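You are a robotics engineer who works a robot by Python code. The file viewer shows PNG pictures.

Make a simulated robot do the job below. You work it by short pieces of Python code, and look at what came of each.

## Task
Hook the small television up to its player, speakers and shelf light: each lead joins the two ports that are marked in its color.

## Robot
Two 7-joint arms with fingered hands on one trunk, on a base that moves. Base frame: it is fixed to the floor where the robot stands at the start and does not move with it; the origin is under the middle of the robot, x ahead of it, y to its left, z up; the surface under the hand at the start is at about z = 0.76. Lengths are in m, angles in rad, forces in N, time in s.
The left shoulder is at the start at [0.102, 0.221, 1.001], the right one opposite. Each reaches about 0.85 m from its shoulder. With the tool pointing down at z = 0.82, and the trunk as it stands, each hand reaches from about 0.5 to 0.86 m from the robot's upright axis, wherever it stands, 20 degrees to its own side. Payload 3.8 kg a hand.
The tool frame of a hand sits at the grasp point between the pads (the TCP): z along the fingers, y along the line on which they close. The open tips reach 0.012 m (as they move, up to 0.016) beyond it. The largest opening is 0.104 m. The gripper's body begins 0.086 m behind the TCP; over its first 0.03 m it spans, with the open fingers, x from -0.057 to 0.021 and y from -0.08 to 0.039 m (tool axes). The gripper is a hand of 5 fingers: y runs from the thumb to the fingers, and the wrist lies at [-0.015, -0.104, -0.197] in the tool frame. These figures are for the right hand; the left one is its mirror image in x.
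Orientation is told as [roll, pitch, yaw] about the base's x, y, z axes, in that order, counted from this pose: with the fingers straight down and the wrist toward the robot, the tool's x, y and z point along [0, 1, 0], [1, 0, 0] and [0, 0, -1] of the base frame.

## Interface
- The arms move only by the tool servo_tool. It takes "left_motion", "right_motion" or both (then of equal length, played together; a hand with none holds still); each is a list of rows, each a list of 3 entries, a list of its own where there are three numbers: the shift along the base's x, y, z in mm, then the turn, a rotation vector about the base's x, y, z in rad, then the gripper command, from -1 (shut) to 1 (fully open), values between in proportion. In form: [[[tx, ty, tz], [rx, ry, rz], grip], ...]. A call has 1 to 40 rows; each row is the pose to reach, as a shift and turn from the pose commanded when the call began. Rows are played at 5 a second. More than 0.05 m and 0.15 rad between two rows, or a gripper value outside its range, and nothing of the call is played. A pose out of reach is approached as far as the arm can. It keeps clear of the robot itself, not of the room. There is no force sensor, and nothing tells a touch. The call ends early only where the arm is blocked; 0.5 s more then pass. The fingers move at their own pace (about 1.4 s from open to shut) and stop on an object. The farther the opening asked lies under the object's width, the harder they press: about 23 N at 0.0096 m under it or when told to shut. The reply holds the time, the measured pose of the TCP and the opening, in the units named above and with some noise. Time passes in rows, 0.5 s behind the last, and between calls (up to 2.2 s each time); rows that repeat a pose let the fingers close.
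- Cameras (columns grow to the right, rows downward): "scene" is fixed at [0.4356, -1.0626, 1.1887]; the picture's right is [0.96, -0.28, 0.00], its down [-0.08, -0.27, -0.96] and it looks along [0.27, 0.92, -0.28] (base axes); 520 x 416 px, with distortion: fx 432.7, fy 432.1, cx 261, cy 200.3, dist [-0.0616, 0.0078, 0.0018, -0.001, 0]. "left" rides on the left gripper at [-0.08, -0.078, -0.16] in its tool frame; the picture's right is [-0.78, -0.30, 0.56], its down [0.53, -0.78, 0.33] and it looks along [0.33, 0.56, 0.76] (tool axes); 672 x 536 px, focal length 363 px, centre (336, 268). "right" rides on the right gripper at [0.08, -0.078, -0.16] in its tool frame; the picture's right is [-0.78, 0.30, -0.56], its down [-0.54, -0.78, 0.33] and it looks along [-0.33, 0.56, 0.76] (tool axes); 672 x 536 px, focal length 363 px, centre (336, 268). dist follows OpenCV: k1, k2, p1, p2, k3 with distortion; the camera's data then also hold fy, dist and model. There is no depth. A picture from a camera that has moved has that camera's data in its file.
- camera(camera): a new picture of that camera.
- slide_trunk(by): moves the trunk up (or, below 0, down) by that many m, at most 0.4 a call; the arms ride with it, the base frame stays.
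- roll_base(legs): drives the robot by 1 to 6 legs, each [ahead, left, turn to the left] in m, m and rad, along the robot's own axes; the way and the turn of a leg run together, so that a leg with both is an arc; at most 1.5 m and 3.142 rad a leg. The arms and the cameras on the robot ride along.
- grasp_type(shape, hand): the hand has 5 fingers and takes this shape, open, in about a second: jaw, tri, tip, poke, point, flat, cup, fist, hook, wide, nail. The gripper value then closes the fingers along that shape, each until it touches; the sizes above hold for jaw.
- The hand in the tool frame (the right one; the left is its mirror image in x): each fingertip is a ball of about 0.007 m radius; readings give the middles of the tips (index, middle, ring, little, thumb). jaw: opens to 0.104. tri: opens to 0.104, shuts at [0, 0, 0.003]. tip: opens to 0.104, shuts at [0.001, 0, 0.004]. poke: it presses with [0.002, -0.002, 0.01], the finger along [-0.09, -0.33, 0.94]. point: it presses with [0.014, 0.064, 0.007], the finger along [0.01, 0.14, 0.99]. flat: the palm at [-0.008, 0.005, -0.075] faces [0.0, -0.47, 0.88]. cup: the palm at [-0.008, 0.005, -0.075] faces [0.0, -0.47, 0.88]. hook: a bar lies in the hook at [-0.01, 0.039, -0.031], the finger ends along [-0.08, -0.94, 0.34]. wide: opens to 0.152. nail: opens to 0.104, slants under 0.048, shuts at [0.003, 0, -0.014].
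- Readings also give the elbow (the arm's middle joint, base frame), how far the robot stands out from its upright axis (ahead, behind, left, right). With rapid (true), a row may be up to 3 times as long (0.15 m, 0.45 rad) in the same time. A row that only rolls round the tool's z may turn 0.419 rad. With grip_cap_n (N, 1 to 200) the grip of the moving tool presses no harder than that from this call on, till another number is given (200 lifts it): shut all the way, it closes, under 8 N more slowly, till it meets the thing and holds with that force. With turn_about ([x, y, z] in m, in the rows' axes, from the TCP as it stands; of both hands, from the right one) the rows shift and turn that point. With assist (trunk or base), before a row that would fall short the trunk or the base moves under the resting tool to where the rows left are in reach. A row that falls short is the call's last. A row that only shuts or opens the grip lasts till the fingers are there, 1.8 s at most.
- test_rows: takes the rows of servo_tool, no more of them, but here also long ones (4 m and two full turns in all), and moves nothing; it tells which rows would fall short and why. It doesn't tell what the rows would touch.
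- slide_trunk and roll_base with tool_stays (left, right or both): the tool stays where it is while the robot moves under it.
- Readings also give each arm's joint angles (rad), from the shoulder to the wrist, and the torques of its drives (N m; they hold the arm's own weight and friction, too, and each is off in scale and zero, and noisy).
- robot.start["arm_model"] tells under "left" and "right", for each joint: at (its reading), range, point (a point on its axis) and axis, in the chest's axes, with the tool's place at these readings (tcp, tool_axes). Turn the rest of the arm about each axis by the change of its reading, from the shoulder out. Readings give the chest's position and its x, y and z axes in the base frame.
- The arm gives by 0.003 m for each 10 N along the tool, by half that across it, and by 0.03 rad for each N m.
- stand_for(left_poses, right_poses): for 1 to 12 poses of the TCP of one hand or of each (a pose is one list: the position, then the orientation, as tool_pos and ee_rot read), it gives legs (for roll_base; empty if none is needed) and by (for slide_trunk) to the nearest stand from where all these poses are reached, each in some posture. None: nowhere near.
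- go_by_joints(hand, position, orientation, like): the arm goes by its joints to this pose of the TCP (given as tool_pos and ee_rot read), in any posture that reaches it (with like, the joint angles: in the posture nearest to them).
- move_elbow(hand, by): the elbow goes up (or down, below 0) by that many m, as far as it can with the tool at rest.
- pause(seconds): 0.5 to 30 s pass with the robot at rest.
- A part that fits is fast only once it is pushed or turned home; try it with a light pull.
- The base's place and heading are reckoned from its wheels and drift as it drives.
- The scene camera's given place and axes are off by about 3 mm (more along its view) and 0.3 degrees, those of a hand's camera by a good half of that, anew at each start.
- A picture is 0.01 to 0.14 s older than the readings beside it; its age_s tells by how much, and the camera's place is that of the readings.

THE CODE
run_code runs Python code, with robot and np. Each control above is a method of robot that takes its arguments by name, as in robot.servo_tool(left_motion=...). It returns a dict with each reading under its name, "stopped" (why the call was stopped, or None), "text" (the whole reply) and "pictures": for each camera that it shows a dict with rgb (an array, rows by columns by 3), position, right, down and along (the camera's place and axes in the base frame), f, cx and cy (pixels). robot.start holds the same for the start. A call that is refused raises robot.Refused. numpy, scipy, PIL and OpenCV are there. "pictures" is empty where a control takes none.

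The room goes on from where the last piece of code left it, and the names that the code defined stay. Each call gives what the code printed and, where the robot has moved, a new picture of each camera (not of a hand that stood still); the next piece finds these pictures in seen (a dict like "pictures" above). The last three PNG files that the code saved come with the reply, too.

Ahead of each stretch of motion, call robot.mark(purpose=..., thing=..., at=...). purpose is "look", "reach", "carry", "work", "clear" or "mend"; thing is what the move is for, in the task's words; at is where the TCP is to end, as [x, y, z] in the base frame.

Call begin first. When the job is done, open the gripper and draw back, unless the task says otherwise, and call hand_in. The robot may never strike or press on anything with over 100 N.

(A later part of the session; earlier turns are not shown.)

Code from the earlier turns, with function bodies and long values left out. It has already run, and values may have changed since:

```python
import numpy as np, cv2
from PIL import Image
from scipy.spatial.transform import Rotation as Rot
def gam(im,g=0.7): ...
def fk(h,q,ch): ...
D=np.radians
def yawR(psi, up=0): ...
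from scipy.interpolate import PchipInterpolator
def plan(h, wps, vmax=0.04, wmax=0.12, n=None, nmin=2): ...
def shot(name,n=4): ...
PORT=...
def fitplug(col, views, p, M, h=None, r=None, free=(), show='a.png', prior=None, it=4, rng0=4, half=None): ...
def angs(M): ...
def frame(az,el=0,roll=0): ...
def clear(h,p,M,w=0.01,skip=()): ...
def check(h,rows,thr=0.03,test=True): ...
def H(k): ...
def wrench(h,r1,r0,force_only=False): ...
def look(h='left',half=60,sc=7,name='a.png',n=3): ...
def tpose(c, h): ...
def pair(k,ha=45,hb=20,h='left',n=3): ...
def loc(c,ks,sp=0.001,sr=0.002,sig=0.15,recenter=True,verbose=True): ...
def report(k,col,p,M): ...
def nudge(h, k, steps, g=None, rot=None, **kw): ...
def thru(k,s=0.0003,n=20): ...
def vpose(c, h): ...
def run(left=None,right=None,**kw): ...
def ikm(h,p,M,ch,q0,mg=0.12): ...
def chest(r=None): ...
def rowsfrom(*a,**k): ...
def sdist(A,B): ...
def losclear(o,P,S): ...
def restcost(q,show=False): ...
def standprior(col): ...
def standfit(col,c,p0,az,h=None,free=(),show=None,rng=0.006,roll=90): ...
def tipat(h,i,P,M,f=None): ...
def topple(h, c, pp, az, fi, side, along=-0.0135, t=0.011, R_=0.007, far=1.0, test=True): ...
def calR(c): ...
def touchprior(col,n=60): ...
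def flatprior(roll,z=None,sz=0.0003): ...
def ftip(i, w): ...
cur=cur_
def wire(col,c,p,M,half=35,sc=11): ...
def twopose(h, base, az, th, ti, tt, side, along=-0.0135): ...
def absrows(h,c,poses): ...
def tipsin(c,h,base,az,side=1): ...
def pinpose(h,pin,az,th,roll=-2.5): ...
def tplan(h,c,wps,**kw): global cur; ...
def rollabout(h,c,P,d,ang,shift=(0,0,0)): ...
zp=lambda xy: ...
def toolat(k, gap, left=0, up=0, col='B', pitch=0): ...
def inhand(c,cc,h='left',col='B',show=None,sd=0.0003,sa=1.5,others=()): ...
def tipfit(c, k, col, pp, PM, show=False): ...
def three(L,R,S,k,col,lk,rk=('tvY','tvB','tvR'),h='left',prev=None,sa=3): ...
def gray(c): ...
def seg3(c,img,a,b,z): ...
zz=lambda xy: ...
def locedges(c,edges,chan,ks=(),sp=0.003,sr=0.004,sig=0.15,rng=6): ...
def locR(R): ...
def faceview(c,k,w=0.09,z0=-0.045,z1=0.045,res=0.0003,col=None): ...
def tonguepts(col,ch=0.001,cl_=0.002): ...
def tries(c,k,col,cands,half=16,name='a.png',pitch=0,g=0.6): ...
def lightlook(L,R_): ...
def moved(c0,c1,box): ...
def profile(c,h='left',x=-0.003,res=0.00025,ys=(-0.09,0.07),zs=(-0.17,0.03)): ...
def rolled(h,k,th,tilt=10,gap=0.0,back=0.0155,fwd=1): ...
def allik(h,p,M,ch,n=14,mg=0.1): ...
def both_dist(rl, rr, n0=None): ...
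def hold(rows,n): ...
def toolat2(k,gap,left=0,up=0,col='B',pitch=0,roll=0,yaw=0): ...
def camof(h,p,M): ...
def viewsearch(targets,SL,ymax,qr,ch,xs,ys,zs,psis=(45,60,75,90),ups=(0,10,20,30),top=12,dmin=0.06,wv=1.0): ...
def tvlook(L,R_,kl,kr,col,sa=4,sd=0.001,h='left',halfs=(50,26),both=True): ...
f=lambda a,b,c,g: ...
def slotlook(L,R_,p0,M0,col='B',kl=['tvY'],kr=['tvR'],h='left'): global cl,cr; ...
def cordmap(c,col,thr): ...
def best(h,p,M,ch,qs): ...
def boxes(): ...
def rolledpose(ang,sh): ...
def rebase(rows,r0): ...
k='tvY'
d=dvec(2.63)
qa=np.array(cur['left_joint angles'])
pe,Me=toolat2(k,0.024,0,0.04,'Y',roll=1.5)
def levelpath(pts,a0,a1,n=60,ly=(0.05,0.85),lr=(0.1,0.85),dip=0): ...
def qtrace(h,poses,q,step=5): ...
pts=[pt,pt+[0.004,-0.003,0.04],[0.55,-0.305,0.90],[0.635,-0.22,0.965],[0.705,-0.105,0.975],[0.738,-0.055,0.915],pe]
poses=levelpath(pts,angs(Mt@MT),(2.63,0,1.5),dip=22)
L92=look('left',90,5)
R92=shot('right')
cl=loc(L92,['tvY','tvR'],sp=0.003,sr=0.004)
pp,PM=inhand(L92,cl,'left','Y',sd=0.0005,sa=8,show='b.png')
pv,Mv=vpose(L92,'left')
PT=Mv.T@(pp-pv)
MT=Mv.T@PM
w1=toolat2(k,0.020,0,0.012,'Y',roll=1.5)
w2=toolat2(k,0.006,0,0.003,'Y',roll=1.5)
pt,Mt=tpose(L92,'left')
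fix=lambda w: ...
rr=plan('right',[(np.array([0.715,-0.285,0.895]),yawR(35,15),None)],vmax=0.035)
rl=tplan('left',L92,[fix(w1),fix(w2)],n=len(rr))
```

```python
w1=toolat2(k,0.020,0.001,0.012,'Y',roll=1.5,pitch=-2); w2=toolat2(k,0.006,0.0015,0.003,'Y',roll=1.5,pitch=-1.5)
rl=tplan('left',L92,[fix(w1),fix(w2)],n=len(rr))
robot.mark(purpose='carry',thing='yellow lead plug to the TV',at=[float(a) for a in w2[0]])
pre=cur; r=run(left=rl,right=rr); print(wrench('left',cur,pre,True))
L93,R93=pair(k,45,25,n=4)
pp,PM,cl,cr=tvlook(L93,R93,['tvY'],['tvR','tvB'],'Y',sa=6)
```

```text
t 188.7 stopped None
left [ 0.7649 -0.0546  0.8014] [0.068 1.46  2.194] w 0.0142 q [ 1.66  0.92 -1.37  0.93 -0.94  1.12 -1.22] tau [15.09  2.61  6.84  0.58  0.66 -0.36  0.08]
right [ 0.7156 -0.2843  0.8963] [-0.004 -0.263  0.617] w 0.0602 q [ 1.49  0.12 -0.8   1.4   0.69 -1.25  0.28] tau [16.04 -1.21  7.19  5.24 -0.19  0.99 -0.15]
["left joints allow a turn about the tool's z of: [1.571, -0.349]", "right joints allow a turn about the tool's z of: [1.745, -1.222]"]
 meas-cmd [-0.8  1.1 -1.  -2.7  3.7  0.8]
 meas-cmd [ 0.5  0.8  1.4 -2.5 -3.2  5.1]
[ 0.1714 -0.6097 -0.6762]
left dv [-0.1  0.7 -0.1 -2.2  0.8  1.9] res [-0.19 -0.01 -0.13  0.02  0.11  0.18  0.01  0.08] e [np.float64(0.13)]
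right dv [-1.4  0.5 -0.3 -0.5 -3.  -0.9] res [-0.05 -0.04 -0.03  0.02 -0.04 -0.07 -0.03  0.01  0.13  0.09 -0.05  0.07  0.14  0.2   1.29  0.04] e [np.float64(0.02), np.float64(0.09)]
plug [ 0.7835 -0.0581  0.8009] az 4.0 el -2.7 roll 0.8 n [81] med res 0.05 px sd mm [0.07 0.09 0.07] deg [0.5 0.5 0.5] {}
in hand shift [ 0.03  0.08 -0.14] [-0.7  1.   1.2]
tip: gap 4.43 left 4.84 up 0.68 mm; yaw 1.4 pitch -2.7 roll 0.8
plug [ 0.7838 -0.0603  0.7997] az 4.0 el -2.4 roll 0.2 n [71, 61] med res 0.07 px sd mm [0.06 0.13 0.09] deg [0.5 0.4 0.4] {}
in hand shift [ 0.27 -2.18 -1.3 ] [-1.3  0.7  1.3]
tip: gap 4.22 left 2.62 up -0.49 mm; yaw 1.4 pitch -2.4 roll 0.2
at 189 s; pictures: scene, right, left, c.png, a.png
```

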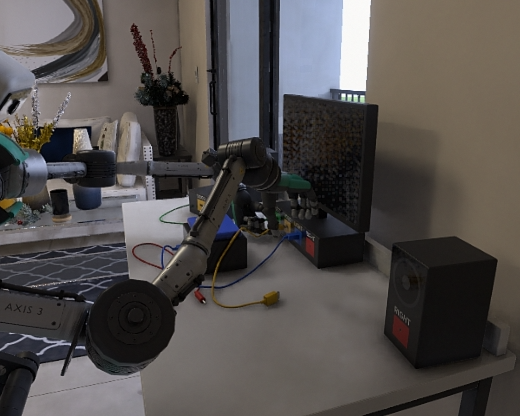

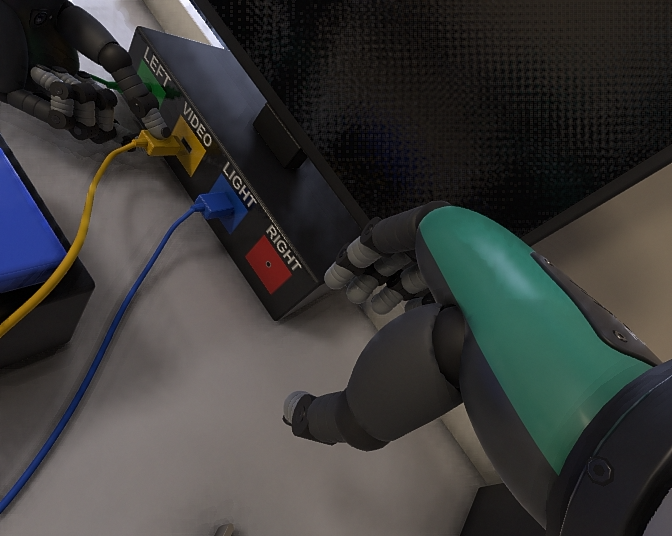

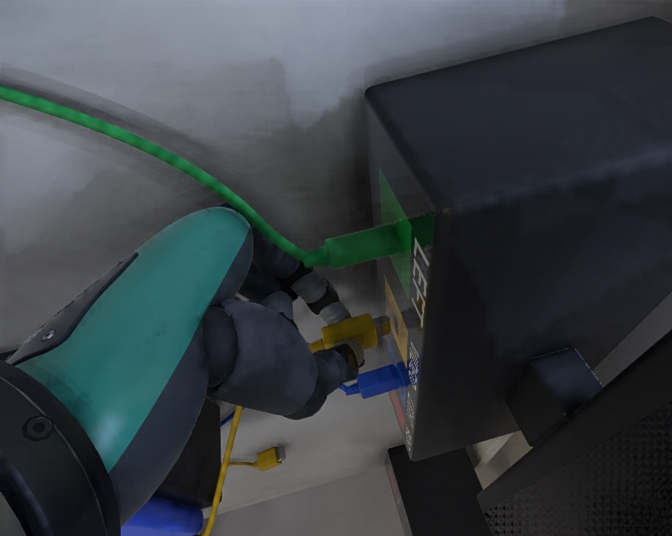

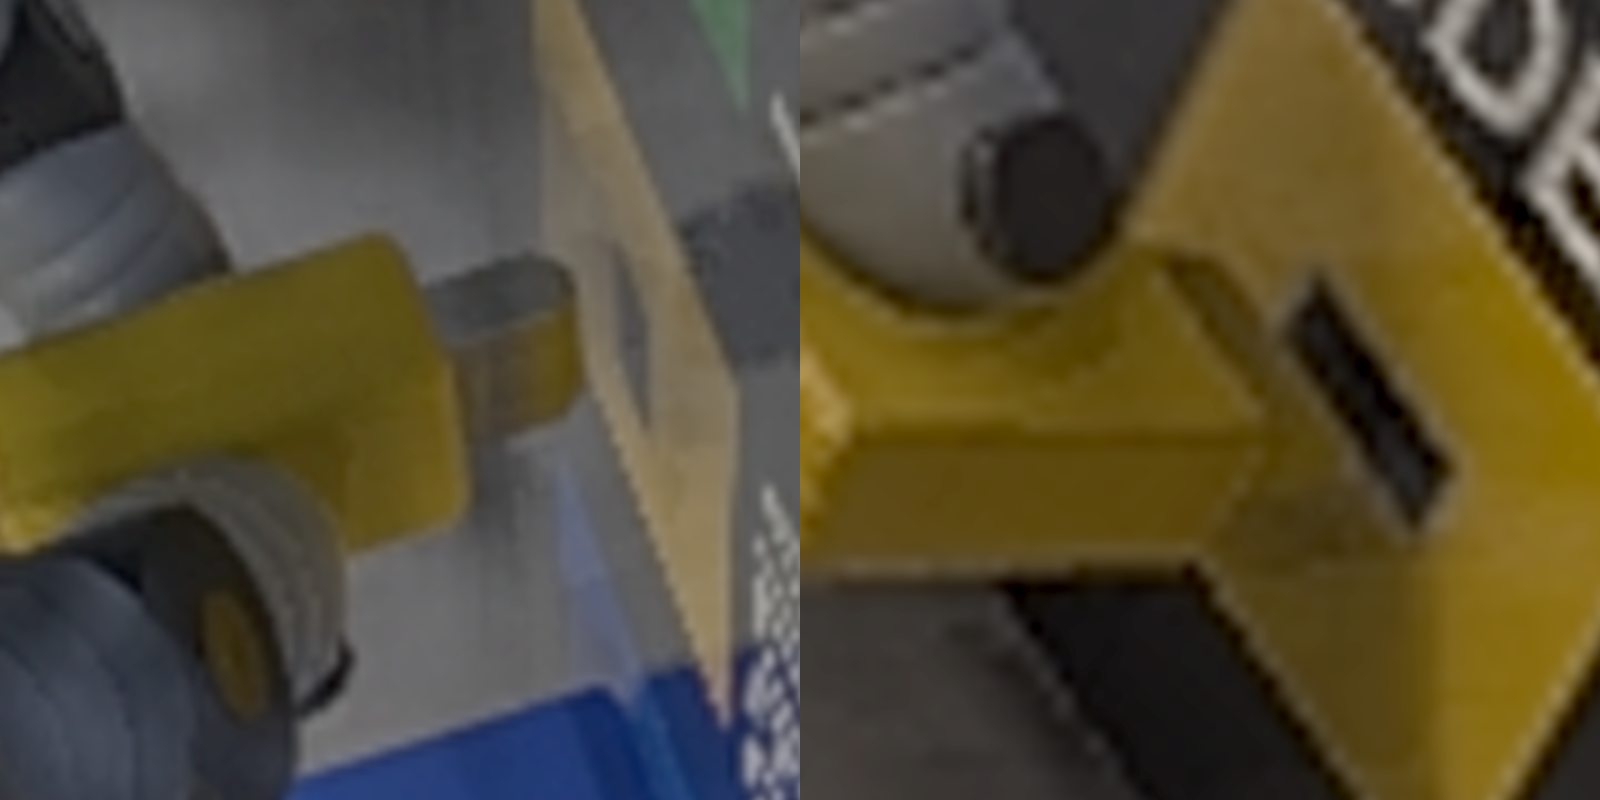

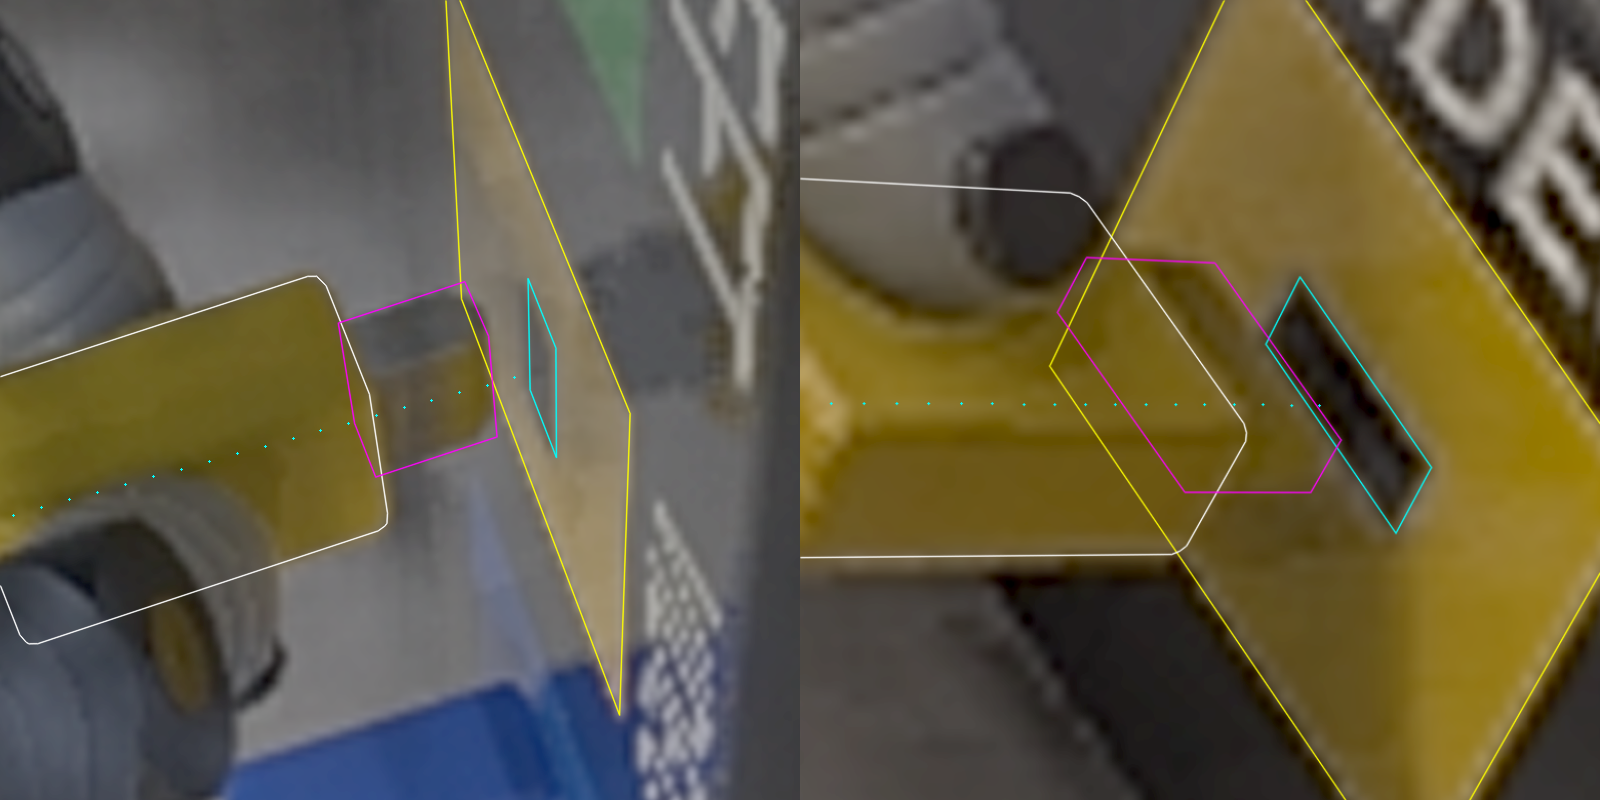

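```python
robot.mark(purpose='work',thing='yellow lead plug into the TV',at=[0.779,-0.057,0.802])
pre=cur
r=nudge('left',k,[(1.0,-2.2,0.6),(3.2,-2.5,0.7),(5.6,-2.5,0.7)])
print(wrench('left',cur,pre,True))
L94,R94=pair(k,40,22,n=4)
pp,PM,cl,cr=tvlook(L94,R94,['tvY'],['tvR'],'Y',sa=6,halfs=(50,33))
```

```text
t 189.8 stopped None
left [ 0.7702 -0.0567  0.8025] [0.074 1.458 2.202] w 0.0143 q [ 1.66  0.89 -1.37  0.9  -0.94  1.13 -1.22] tau [16.63  2.17  7.57  1.09  0.86 -0.73 -0.01]
["left joints allow a turn about the tool's z of: [1.571, -0.349]"]
 meas-cmd [-1.2  1.3 -0.6 -1.4  5.4  2.8]
[-1.5786  0.6915 -1.2023]
left dv [-0.7  1.1  2.1 -2.2  3.4  1.9] res [-0.25  0.03 -0.32  0.11  0.19  0.24  0.13  0.05] e [np.float64(0.1)]
right dv [-0.4  0.3 -0.4  0.1 -0.1 -0.2] res [-0.    0.02 -0.02 -0.01  0.01 -0.03  0.03  0.  ] e [np.float64(0.02)]
plug [ 0.7884 -0.0619  0.8007] az 3.5 el -4.4 roll 1.2 n [66] med res 0.05 px sd mm [0.08 0.09 0.07] deg [0.5 0.6 0.6] {}
in hand shift [-0.23  0.25 -0.55] [-0.2  2.6  0.9]
tip: gap -0.33 left 0.80 up 0.20 mm; yaw 0.9 pitch -4.4 roll 1.2
plug [ 0.7885 -0.0626  0.8003] az 3.9 el -3.8 roll 1.2 n [66, 53] med res 0.10 px sd mm [0.06 0.17 0.11] deg [0.5 0.4 0.5] {}
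in hand shift [-0.17 -0.47 -0.9 ] [-0.3  2.   1.3]
tip: gap -0.38 left 0.15 up -0.08 mm; yaw 1.3 pitch -3.8 roll 1.2
at 190 s; pictures: scene, left, c.png, a.png
```

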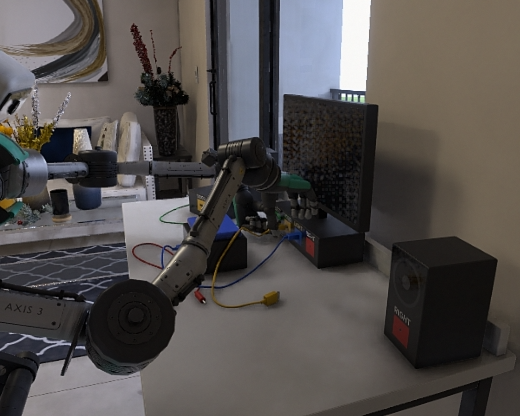

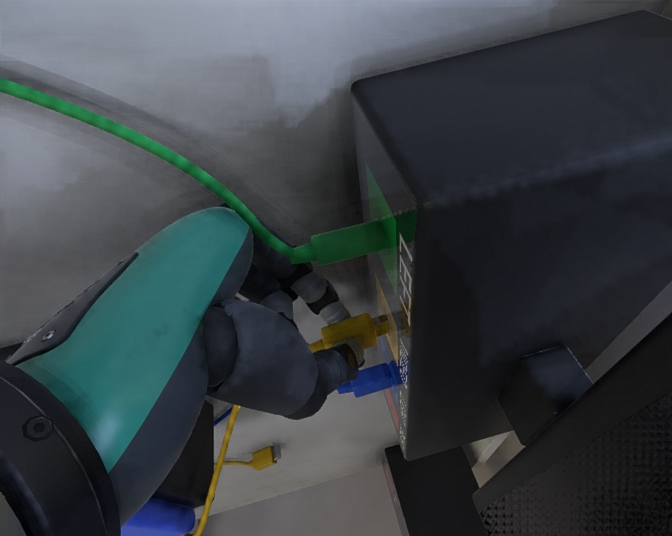

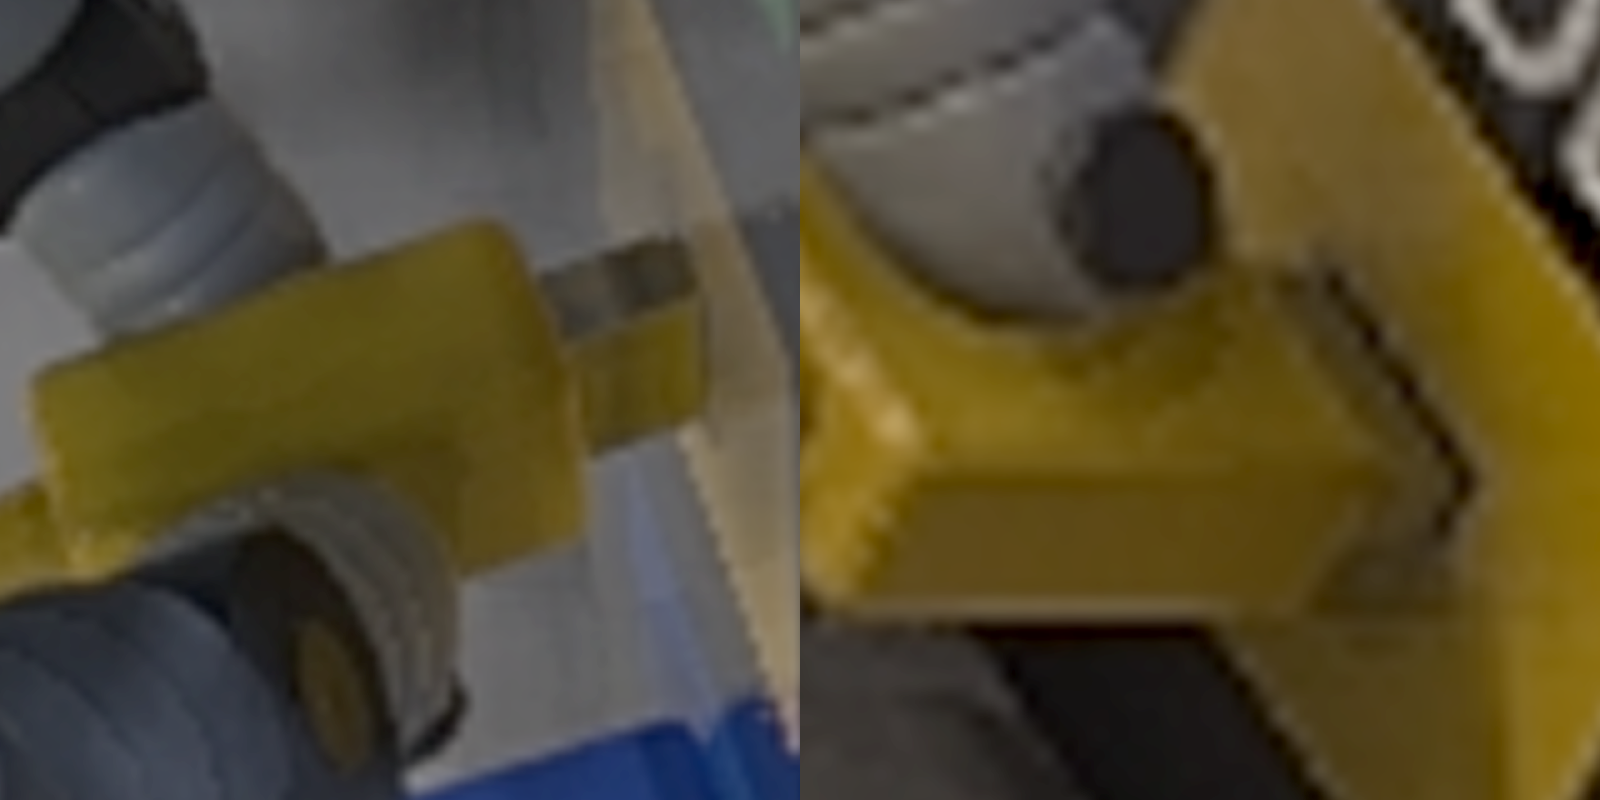

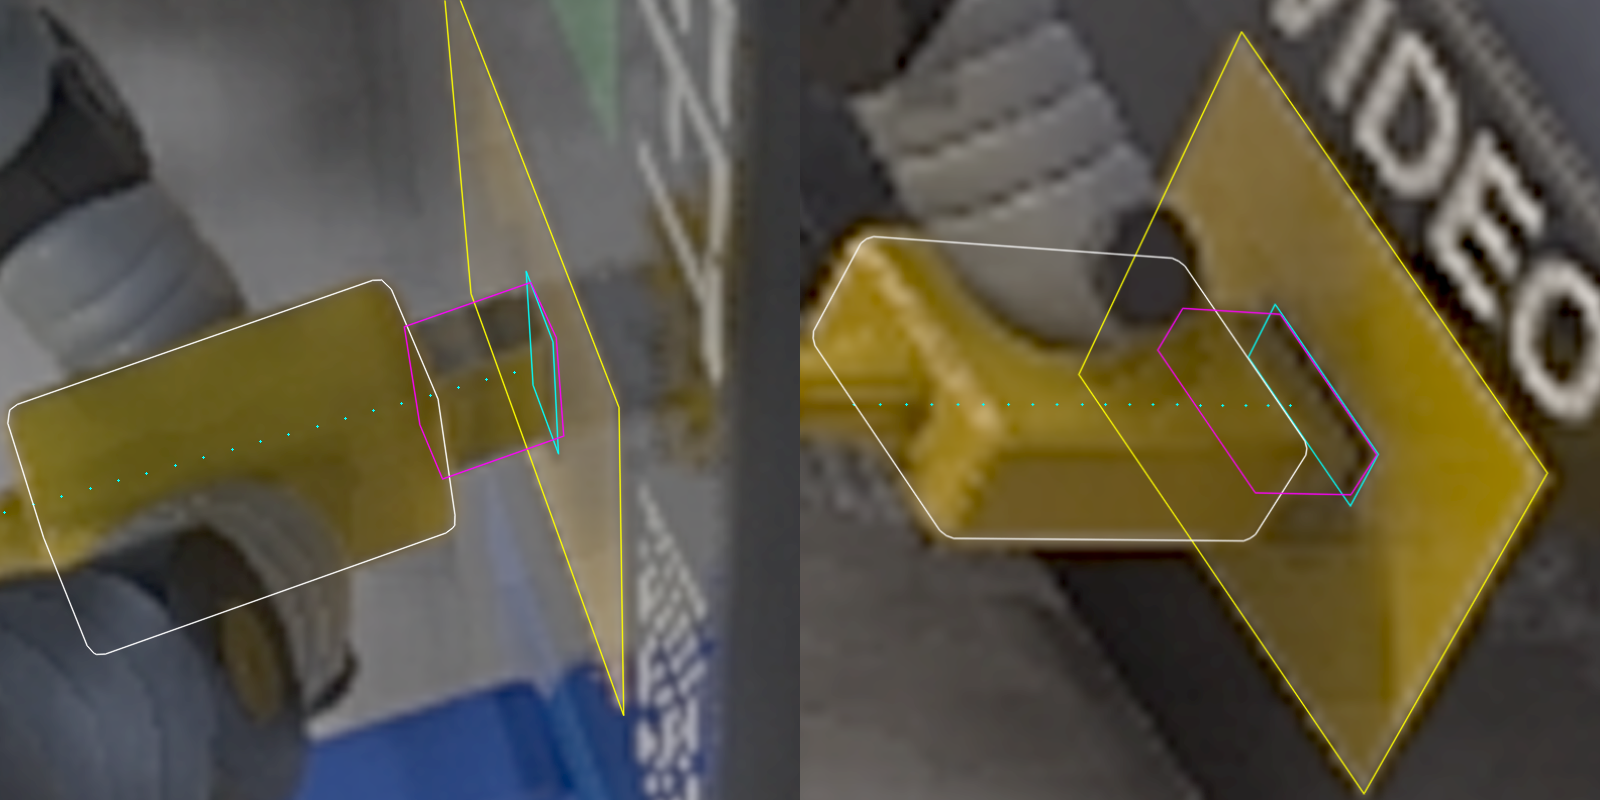

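```python
r=nudge('left',k,[(3,-0.2,-0.5),(6,-0.6,-0.7),(9,-0.9,-0.7)])
print(wrench('left',cur,pre,True),cur['left_fingertips'])
L95,R95=pair(k,45,25,n=4)
pp,PM=slotlook(L95,R95,H(k)-d*0.005,frame(PORT[k][1],0,0),'Y')
```

```text
t 190.8 stopped None
left [ 0.7752 -0.0566  0.8024] [0.091 1.456 2.213] w 0.0143 q [ 1.67  0.86 -1.36  0.84 -0.94  1.15 -1.24] tau [18.35 -0.12  8.84  0.35  1.22 -2.55  0.21]
["left joints allow a turn about the tool's z of: [1.571, -0.175]"]
 meas-cmd [-5.2  1.9 -0.  -1.   8.1 -3.1]
[-11.7658   2.1821  -1.0229] [[-0.0008, 0.012, 0.0022], [0.0085, -0.0013, -0.0582], [0.0259, -0.0038, -0.0662], [0.0366, -0.0051, -0.0713], [0.0002, -0.0094, 0.0012]]
left dv [ 1.7  1.6  5.1 -0.7  5.1  1.8] res [-0.22  0.15 -0.24  0.3   0.32  0.07  0.25 -0.03] e [np.float64(0.14)]
right dv [ 0.4 -0.4 -1.1 -0.2  0.1 -0.1] res [-0.02 -0.01 -0.   -0.    0.   -0.   -0.01 -0.01] e [np.float64(0.01)]
plug [ 0.7918 -0.0626  0.8   ] az 2.2 el -1.7 roll 3.1 n [58, 51] med res 0.13 px sd mm [0.07 0.13 0.07] deg [0.5 0.3 0.4] {}
tip: gap -3.71 left -0.29 up -0.10 mm; yaw -0.5 pitch -1.7 roll 3.1
pinch in the plug frame [-14.4  -0.6  -1.2] tips [[-14.8, 1.5, -13.1], [-15.3, 0.9, 8.3]]
at 191 s; pictures: scene, left, c.png, a.png
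```

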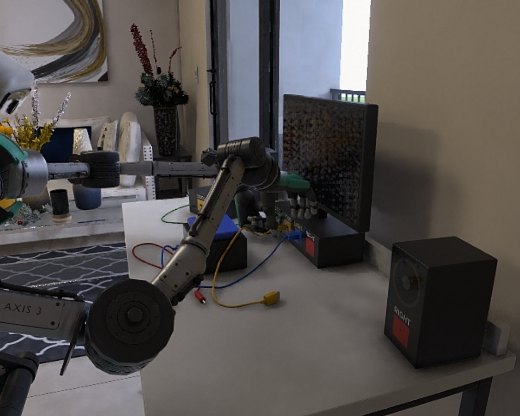

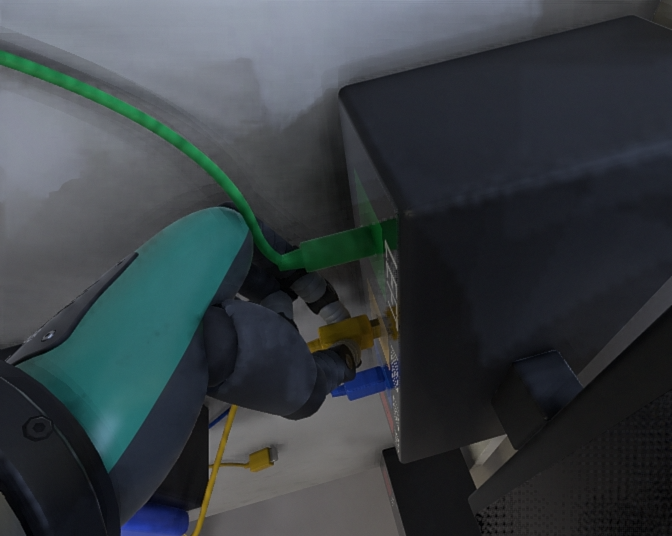

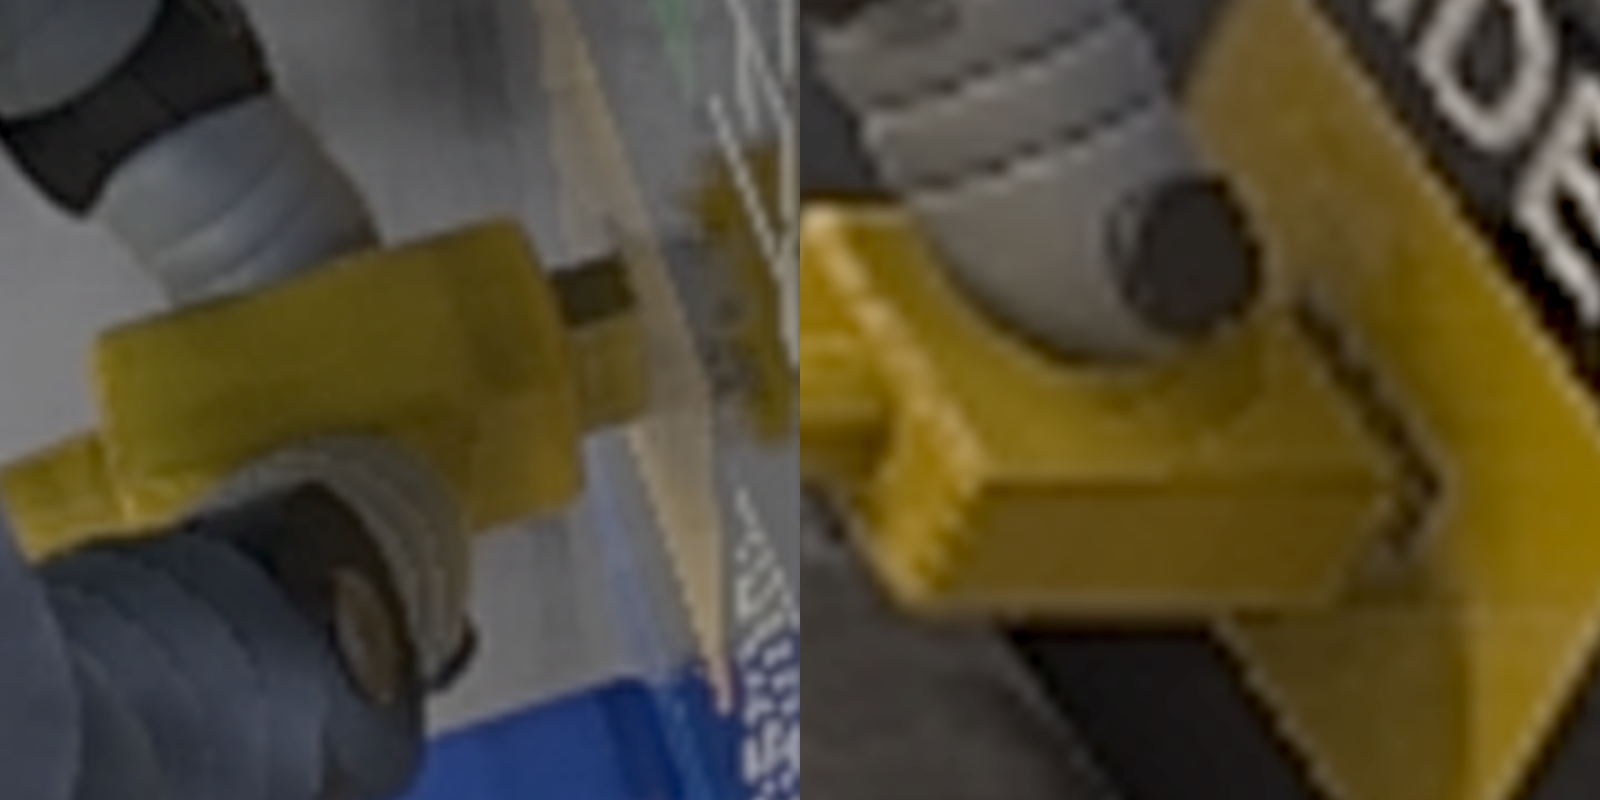

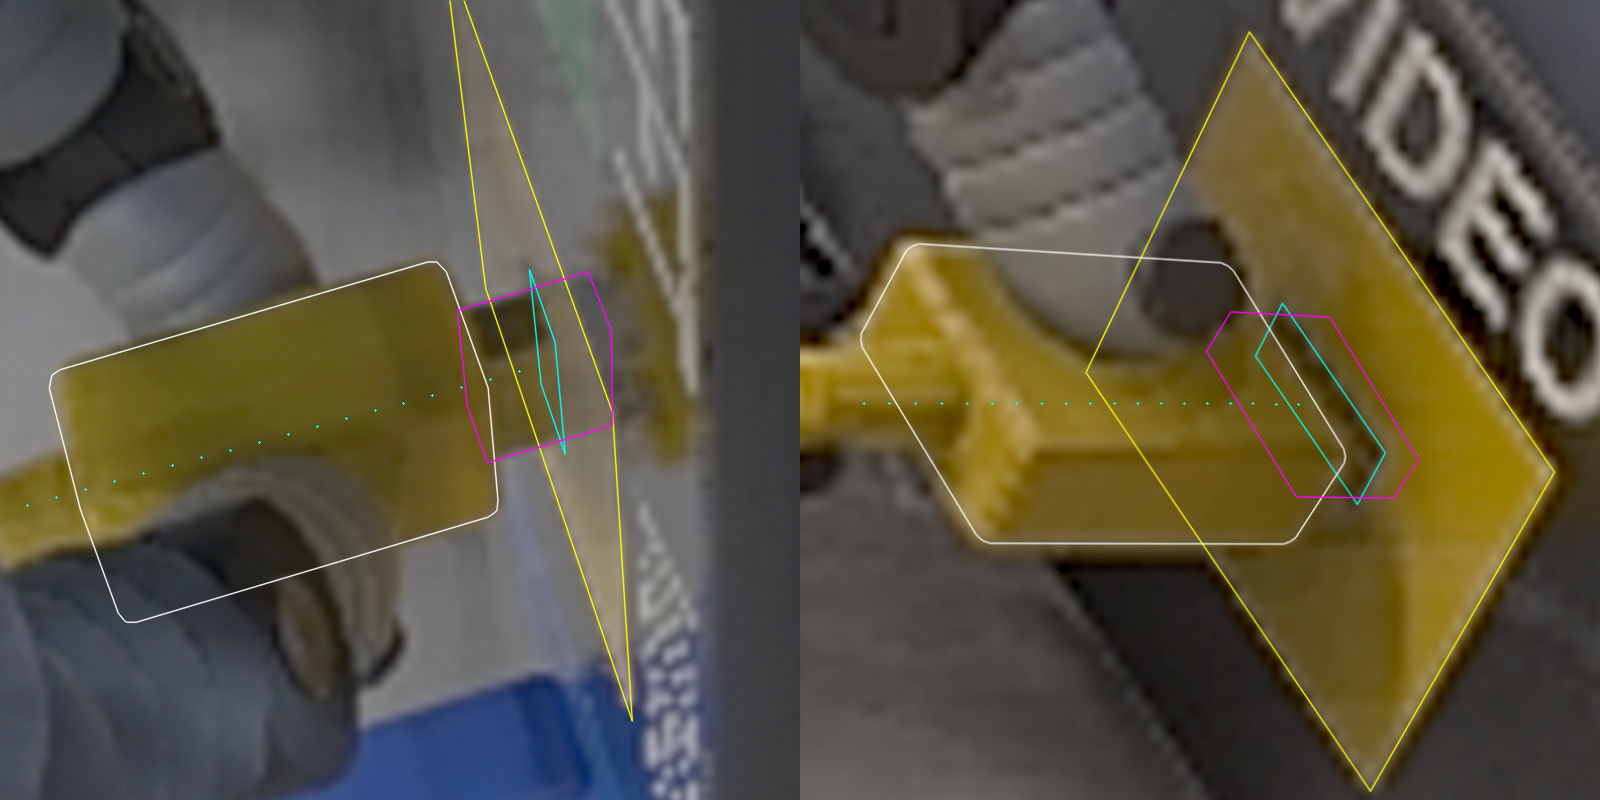

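```python
r=nudge('left',k,[(2,-0.1,-0.1),(4,-0.1,-0.2),(6,-0.1,-0.2)])
print(wrench('left',cur,pre,True),cur['left_fingertips'])
L96,R96=pair(k,45,25,n=4)
pp,PM=slotlook(L96,R96,H(k)-d*0.0015,frame(PORT[k][1],0,0),'Y')
print(moved(R94,R96,(230,220,310,300)),moved(R94,R96,(20,240,110,370)))
```

```text
t 191.6 stopped None
left [ 0.7806 -0.0549  0.8018] [0.096 1.454 2.219] w 0.015 q [ 1.68  0.82 -1.36  0.78 -0.94  1.16 -1.25] tau [18.87 -0.04  8.89  0.27  1.25 -2.97  0.22]
["left joints allow a turn about the tool's z of: [1.571, -0.175]"]
 meas-cmd [-5.8  3.4 -0.4  0.3  9.8 -2. ]
[-13.8101   1.9339  -0.9741] [[-0.0008, 0.012, 0.0022], [0.0085, -0.0013, -0.0582], [0.0259, -0.0038, -0.0662], [0.0366, -0.0051, -0.0713], [0.0023, -0.0093, 0.0013]]
left dv [ 1.2  1.5 10.6  1.1  7.3  5.2] res [ 0.38  2.26 -0.47  0.11 -0.22 -0.09  6.19  0.13] e [np.float64(0.3)]
right dv [ 0.3 -0.5 -0.9 -0.2  0.  -0.1] res [-0.01  0.01 -0.01 -0.01  0.   -0.03  0.01 -0.  ] e [np.float64(0.02)]
plug [ 0.7963 -0.0621  0.7997] az -2.8 el 3.7 roll -1.5 n [18, 50] med res 0.07 px sd mm [0.1  0.19 0.1 ] deg [2.  0.4 0.6] {}
tip: gap -8.14 left -0.75 up 0.51 mm; yaw -5.4 pitch 3.7 roll -1.5
pinch in the plug frame [-13.2  -3.8  -4.7] tips [[-15.1, -0.9, -16.3], [-15.0, -4.3, 5.0]]
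[-0.11  0.38] [1.08 0.69]
at 192 s; pictures: scene, left, c.png, a.png
```

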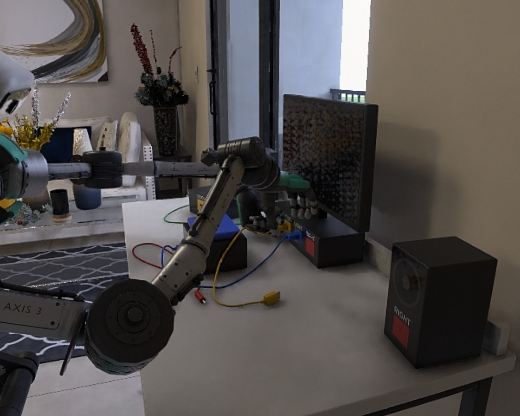

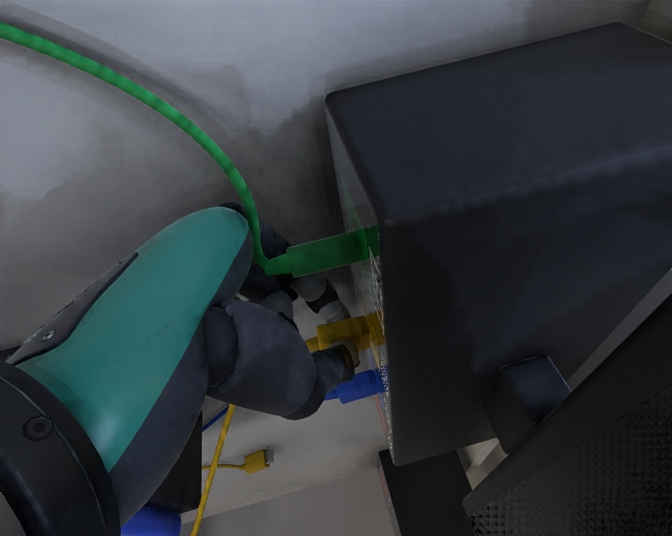

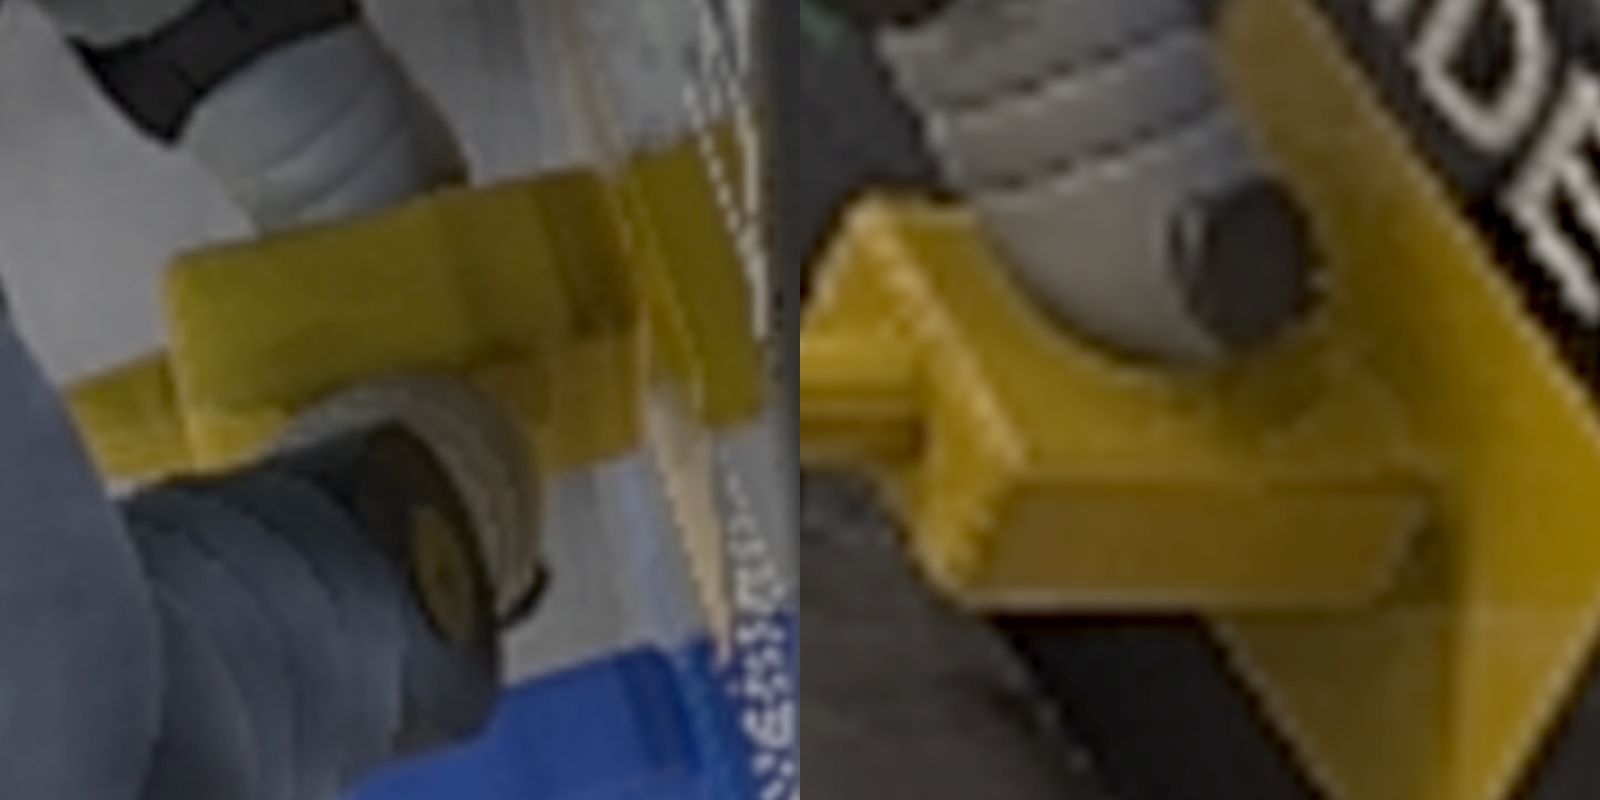

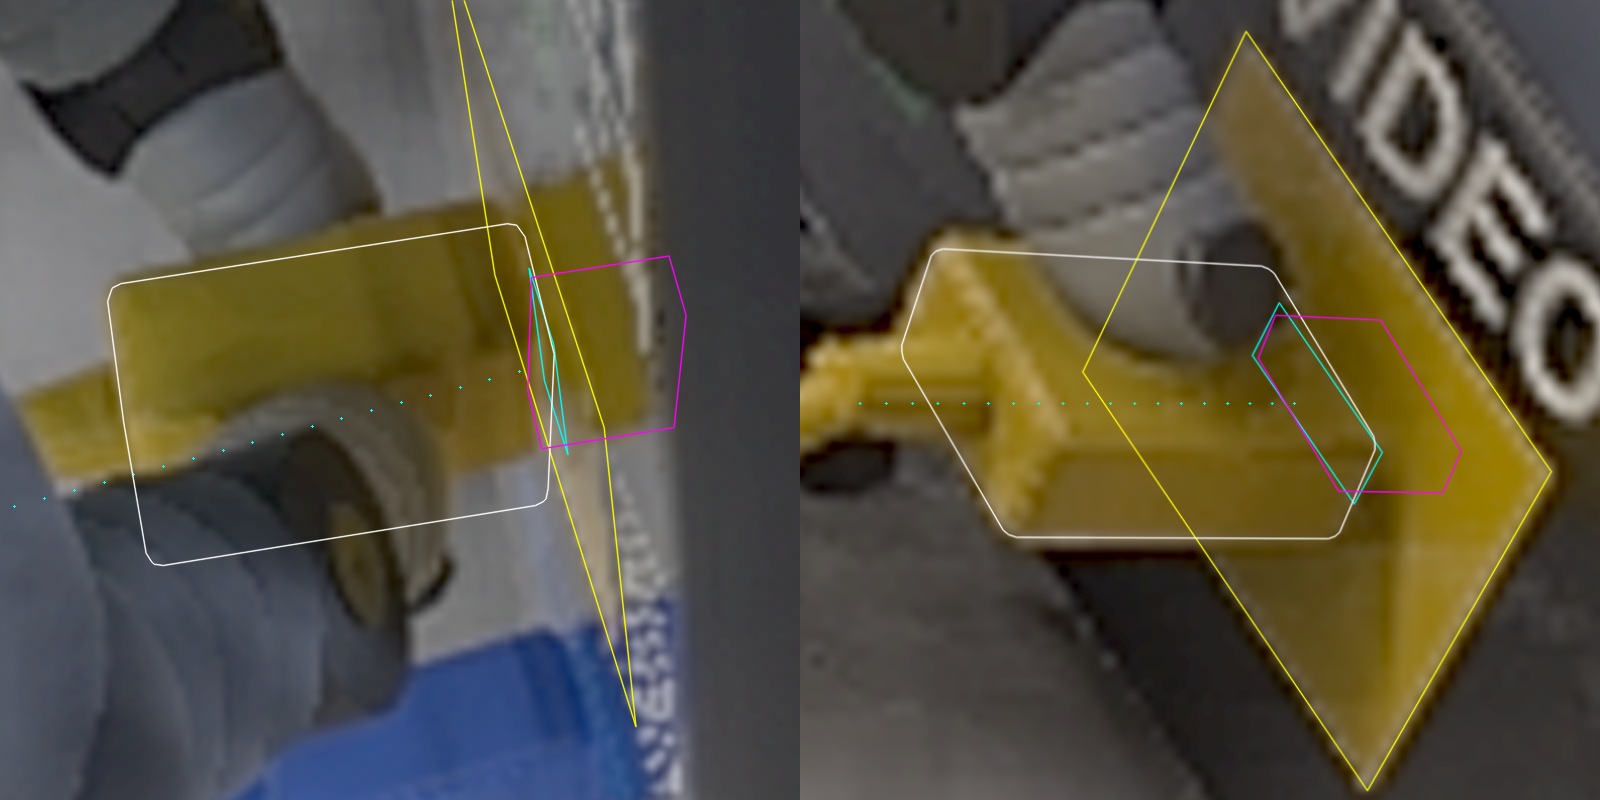

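```python
def rdepth(R_,kk,col,kr=['tvR'],h='left',gap0=0.0012,show=None):
    cr=loc(R_,kr,sp=0.003,sr=0.004,verbose=False); M0=frame(PORT[kk][1],0,0)
    pr=lambda p,M:np.r_[thru(kk)(p,M),np.tile(Rot.from_matrix(M0.T@M).as_rotvec()/D(1.5),20)]
    pp,PM=fitplug(col,[cr],H(kk)-gap0*M0[:,0],M0,h,R_['cur'],show=show,prior=pr,rng0=3); report(kk,col,pp,PM); return pp,PM
rdepth(R95,'tvY','Y',gap0=0.005); rdepth(R96,'tvY','Y'); rdepth(R96,'tvB','B')
r=nudge('left',k,[(1.2,-0.2,0),(2.2,-0.3,0)])
print(wrench('left',cur,pre,True),cur['left_fingertips'])
L97,R97=pair(k,45,25,n=4); rdepth(R97,'tvY','Y',show='a.png')
```

```text
plug [ 0.7917 -0.0623  0.7999] az 2.3 el -0.5 roll 0.1 n [53] med res 0.06 px sd mm [0.22 0.17 0.1 ] deg [0.5 0.5 0.4] {}
tip: gap -3.63 left -0.02 up -0.02 mm; yaw -0.3 pitch -0.5 roll 0.1
plug [ 0.7951 -0.062   0.7999] az 1.9 el -0.6 roll 0.1 n [49] med res 0.08 px sd mm [0.22 0.18 0.1 ] deg [0.5 0.5 0.6] {}
tip: gap -7.05 left 0.08 up -0.04 mm; yaw -0.7 pitch -0.6 roll 0.1
plug [ 0.8    -0.1319  0.7999] az 2.3 el -0.3 roll 0.0 n [51] med res 0.06 px sd mm [0.25 0.18 0.1 ] deg [0.5 0.5 0.4] {}
tip: gap -8.74 left 0.08 up -0.02 mm; yaw -0.3 pitch -0.3 roll 0.0
t 192.7 stopped None
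left [ 0.7856 -0.0543  0.8022] [0.095 1.457 2.226] w 0.0138 q [ 1.68  0.81 -1.36  0.76 -0.94  1.17 -1.26] tau [17.4  -1.77  7.42  1.18  1.21 -1.52 -0.08]
["left joints allow a turn about the tool's z of: [1.571, -0.175]"]
 meas-cmd [-3.   4.2 -0.  -2.1  7.9  5.9]
[-7.7445  4.1671  0.228 ] [[-0.0018, 0.0119, 0.0025], [0.0085, -0.0013, -0.0582], [0.0259, -0.0038, -0.0662], [0.0366, -0.0051, -0.0713], [0.0044, -0.0083, 0.0007]]
plug [ 0.7963 -0.0624  0.7998] az 3.0 el 0.2 roll 0.2 n [49] med res 0.06 px sd mm [0.21 0.2  0.1 ] deg [0.5 0.5 0.5] {}
tip: gap -8.25 left -0.20 up -0.02 mm; yaw 0.3 pitch 0.2 roll 0.2
at 193 s; pictures: scene, left, c.png, a.png
```

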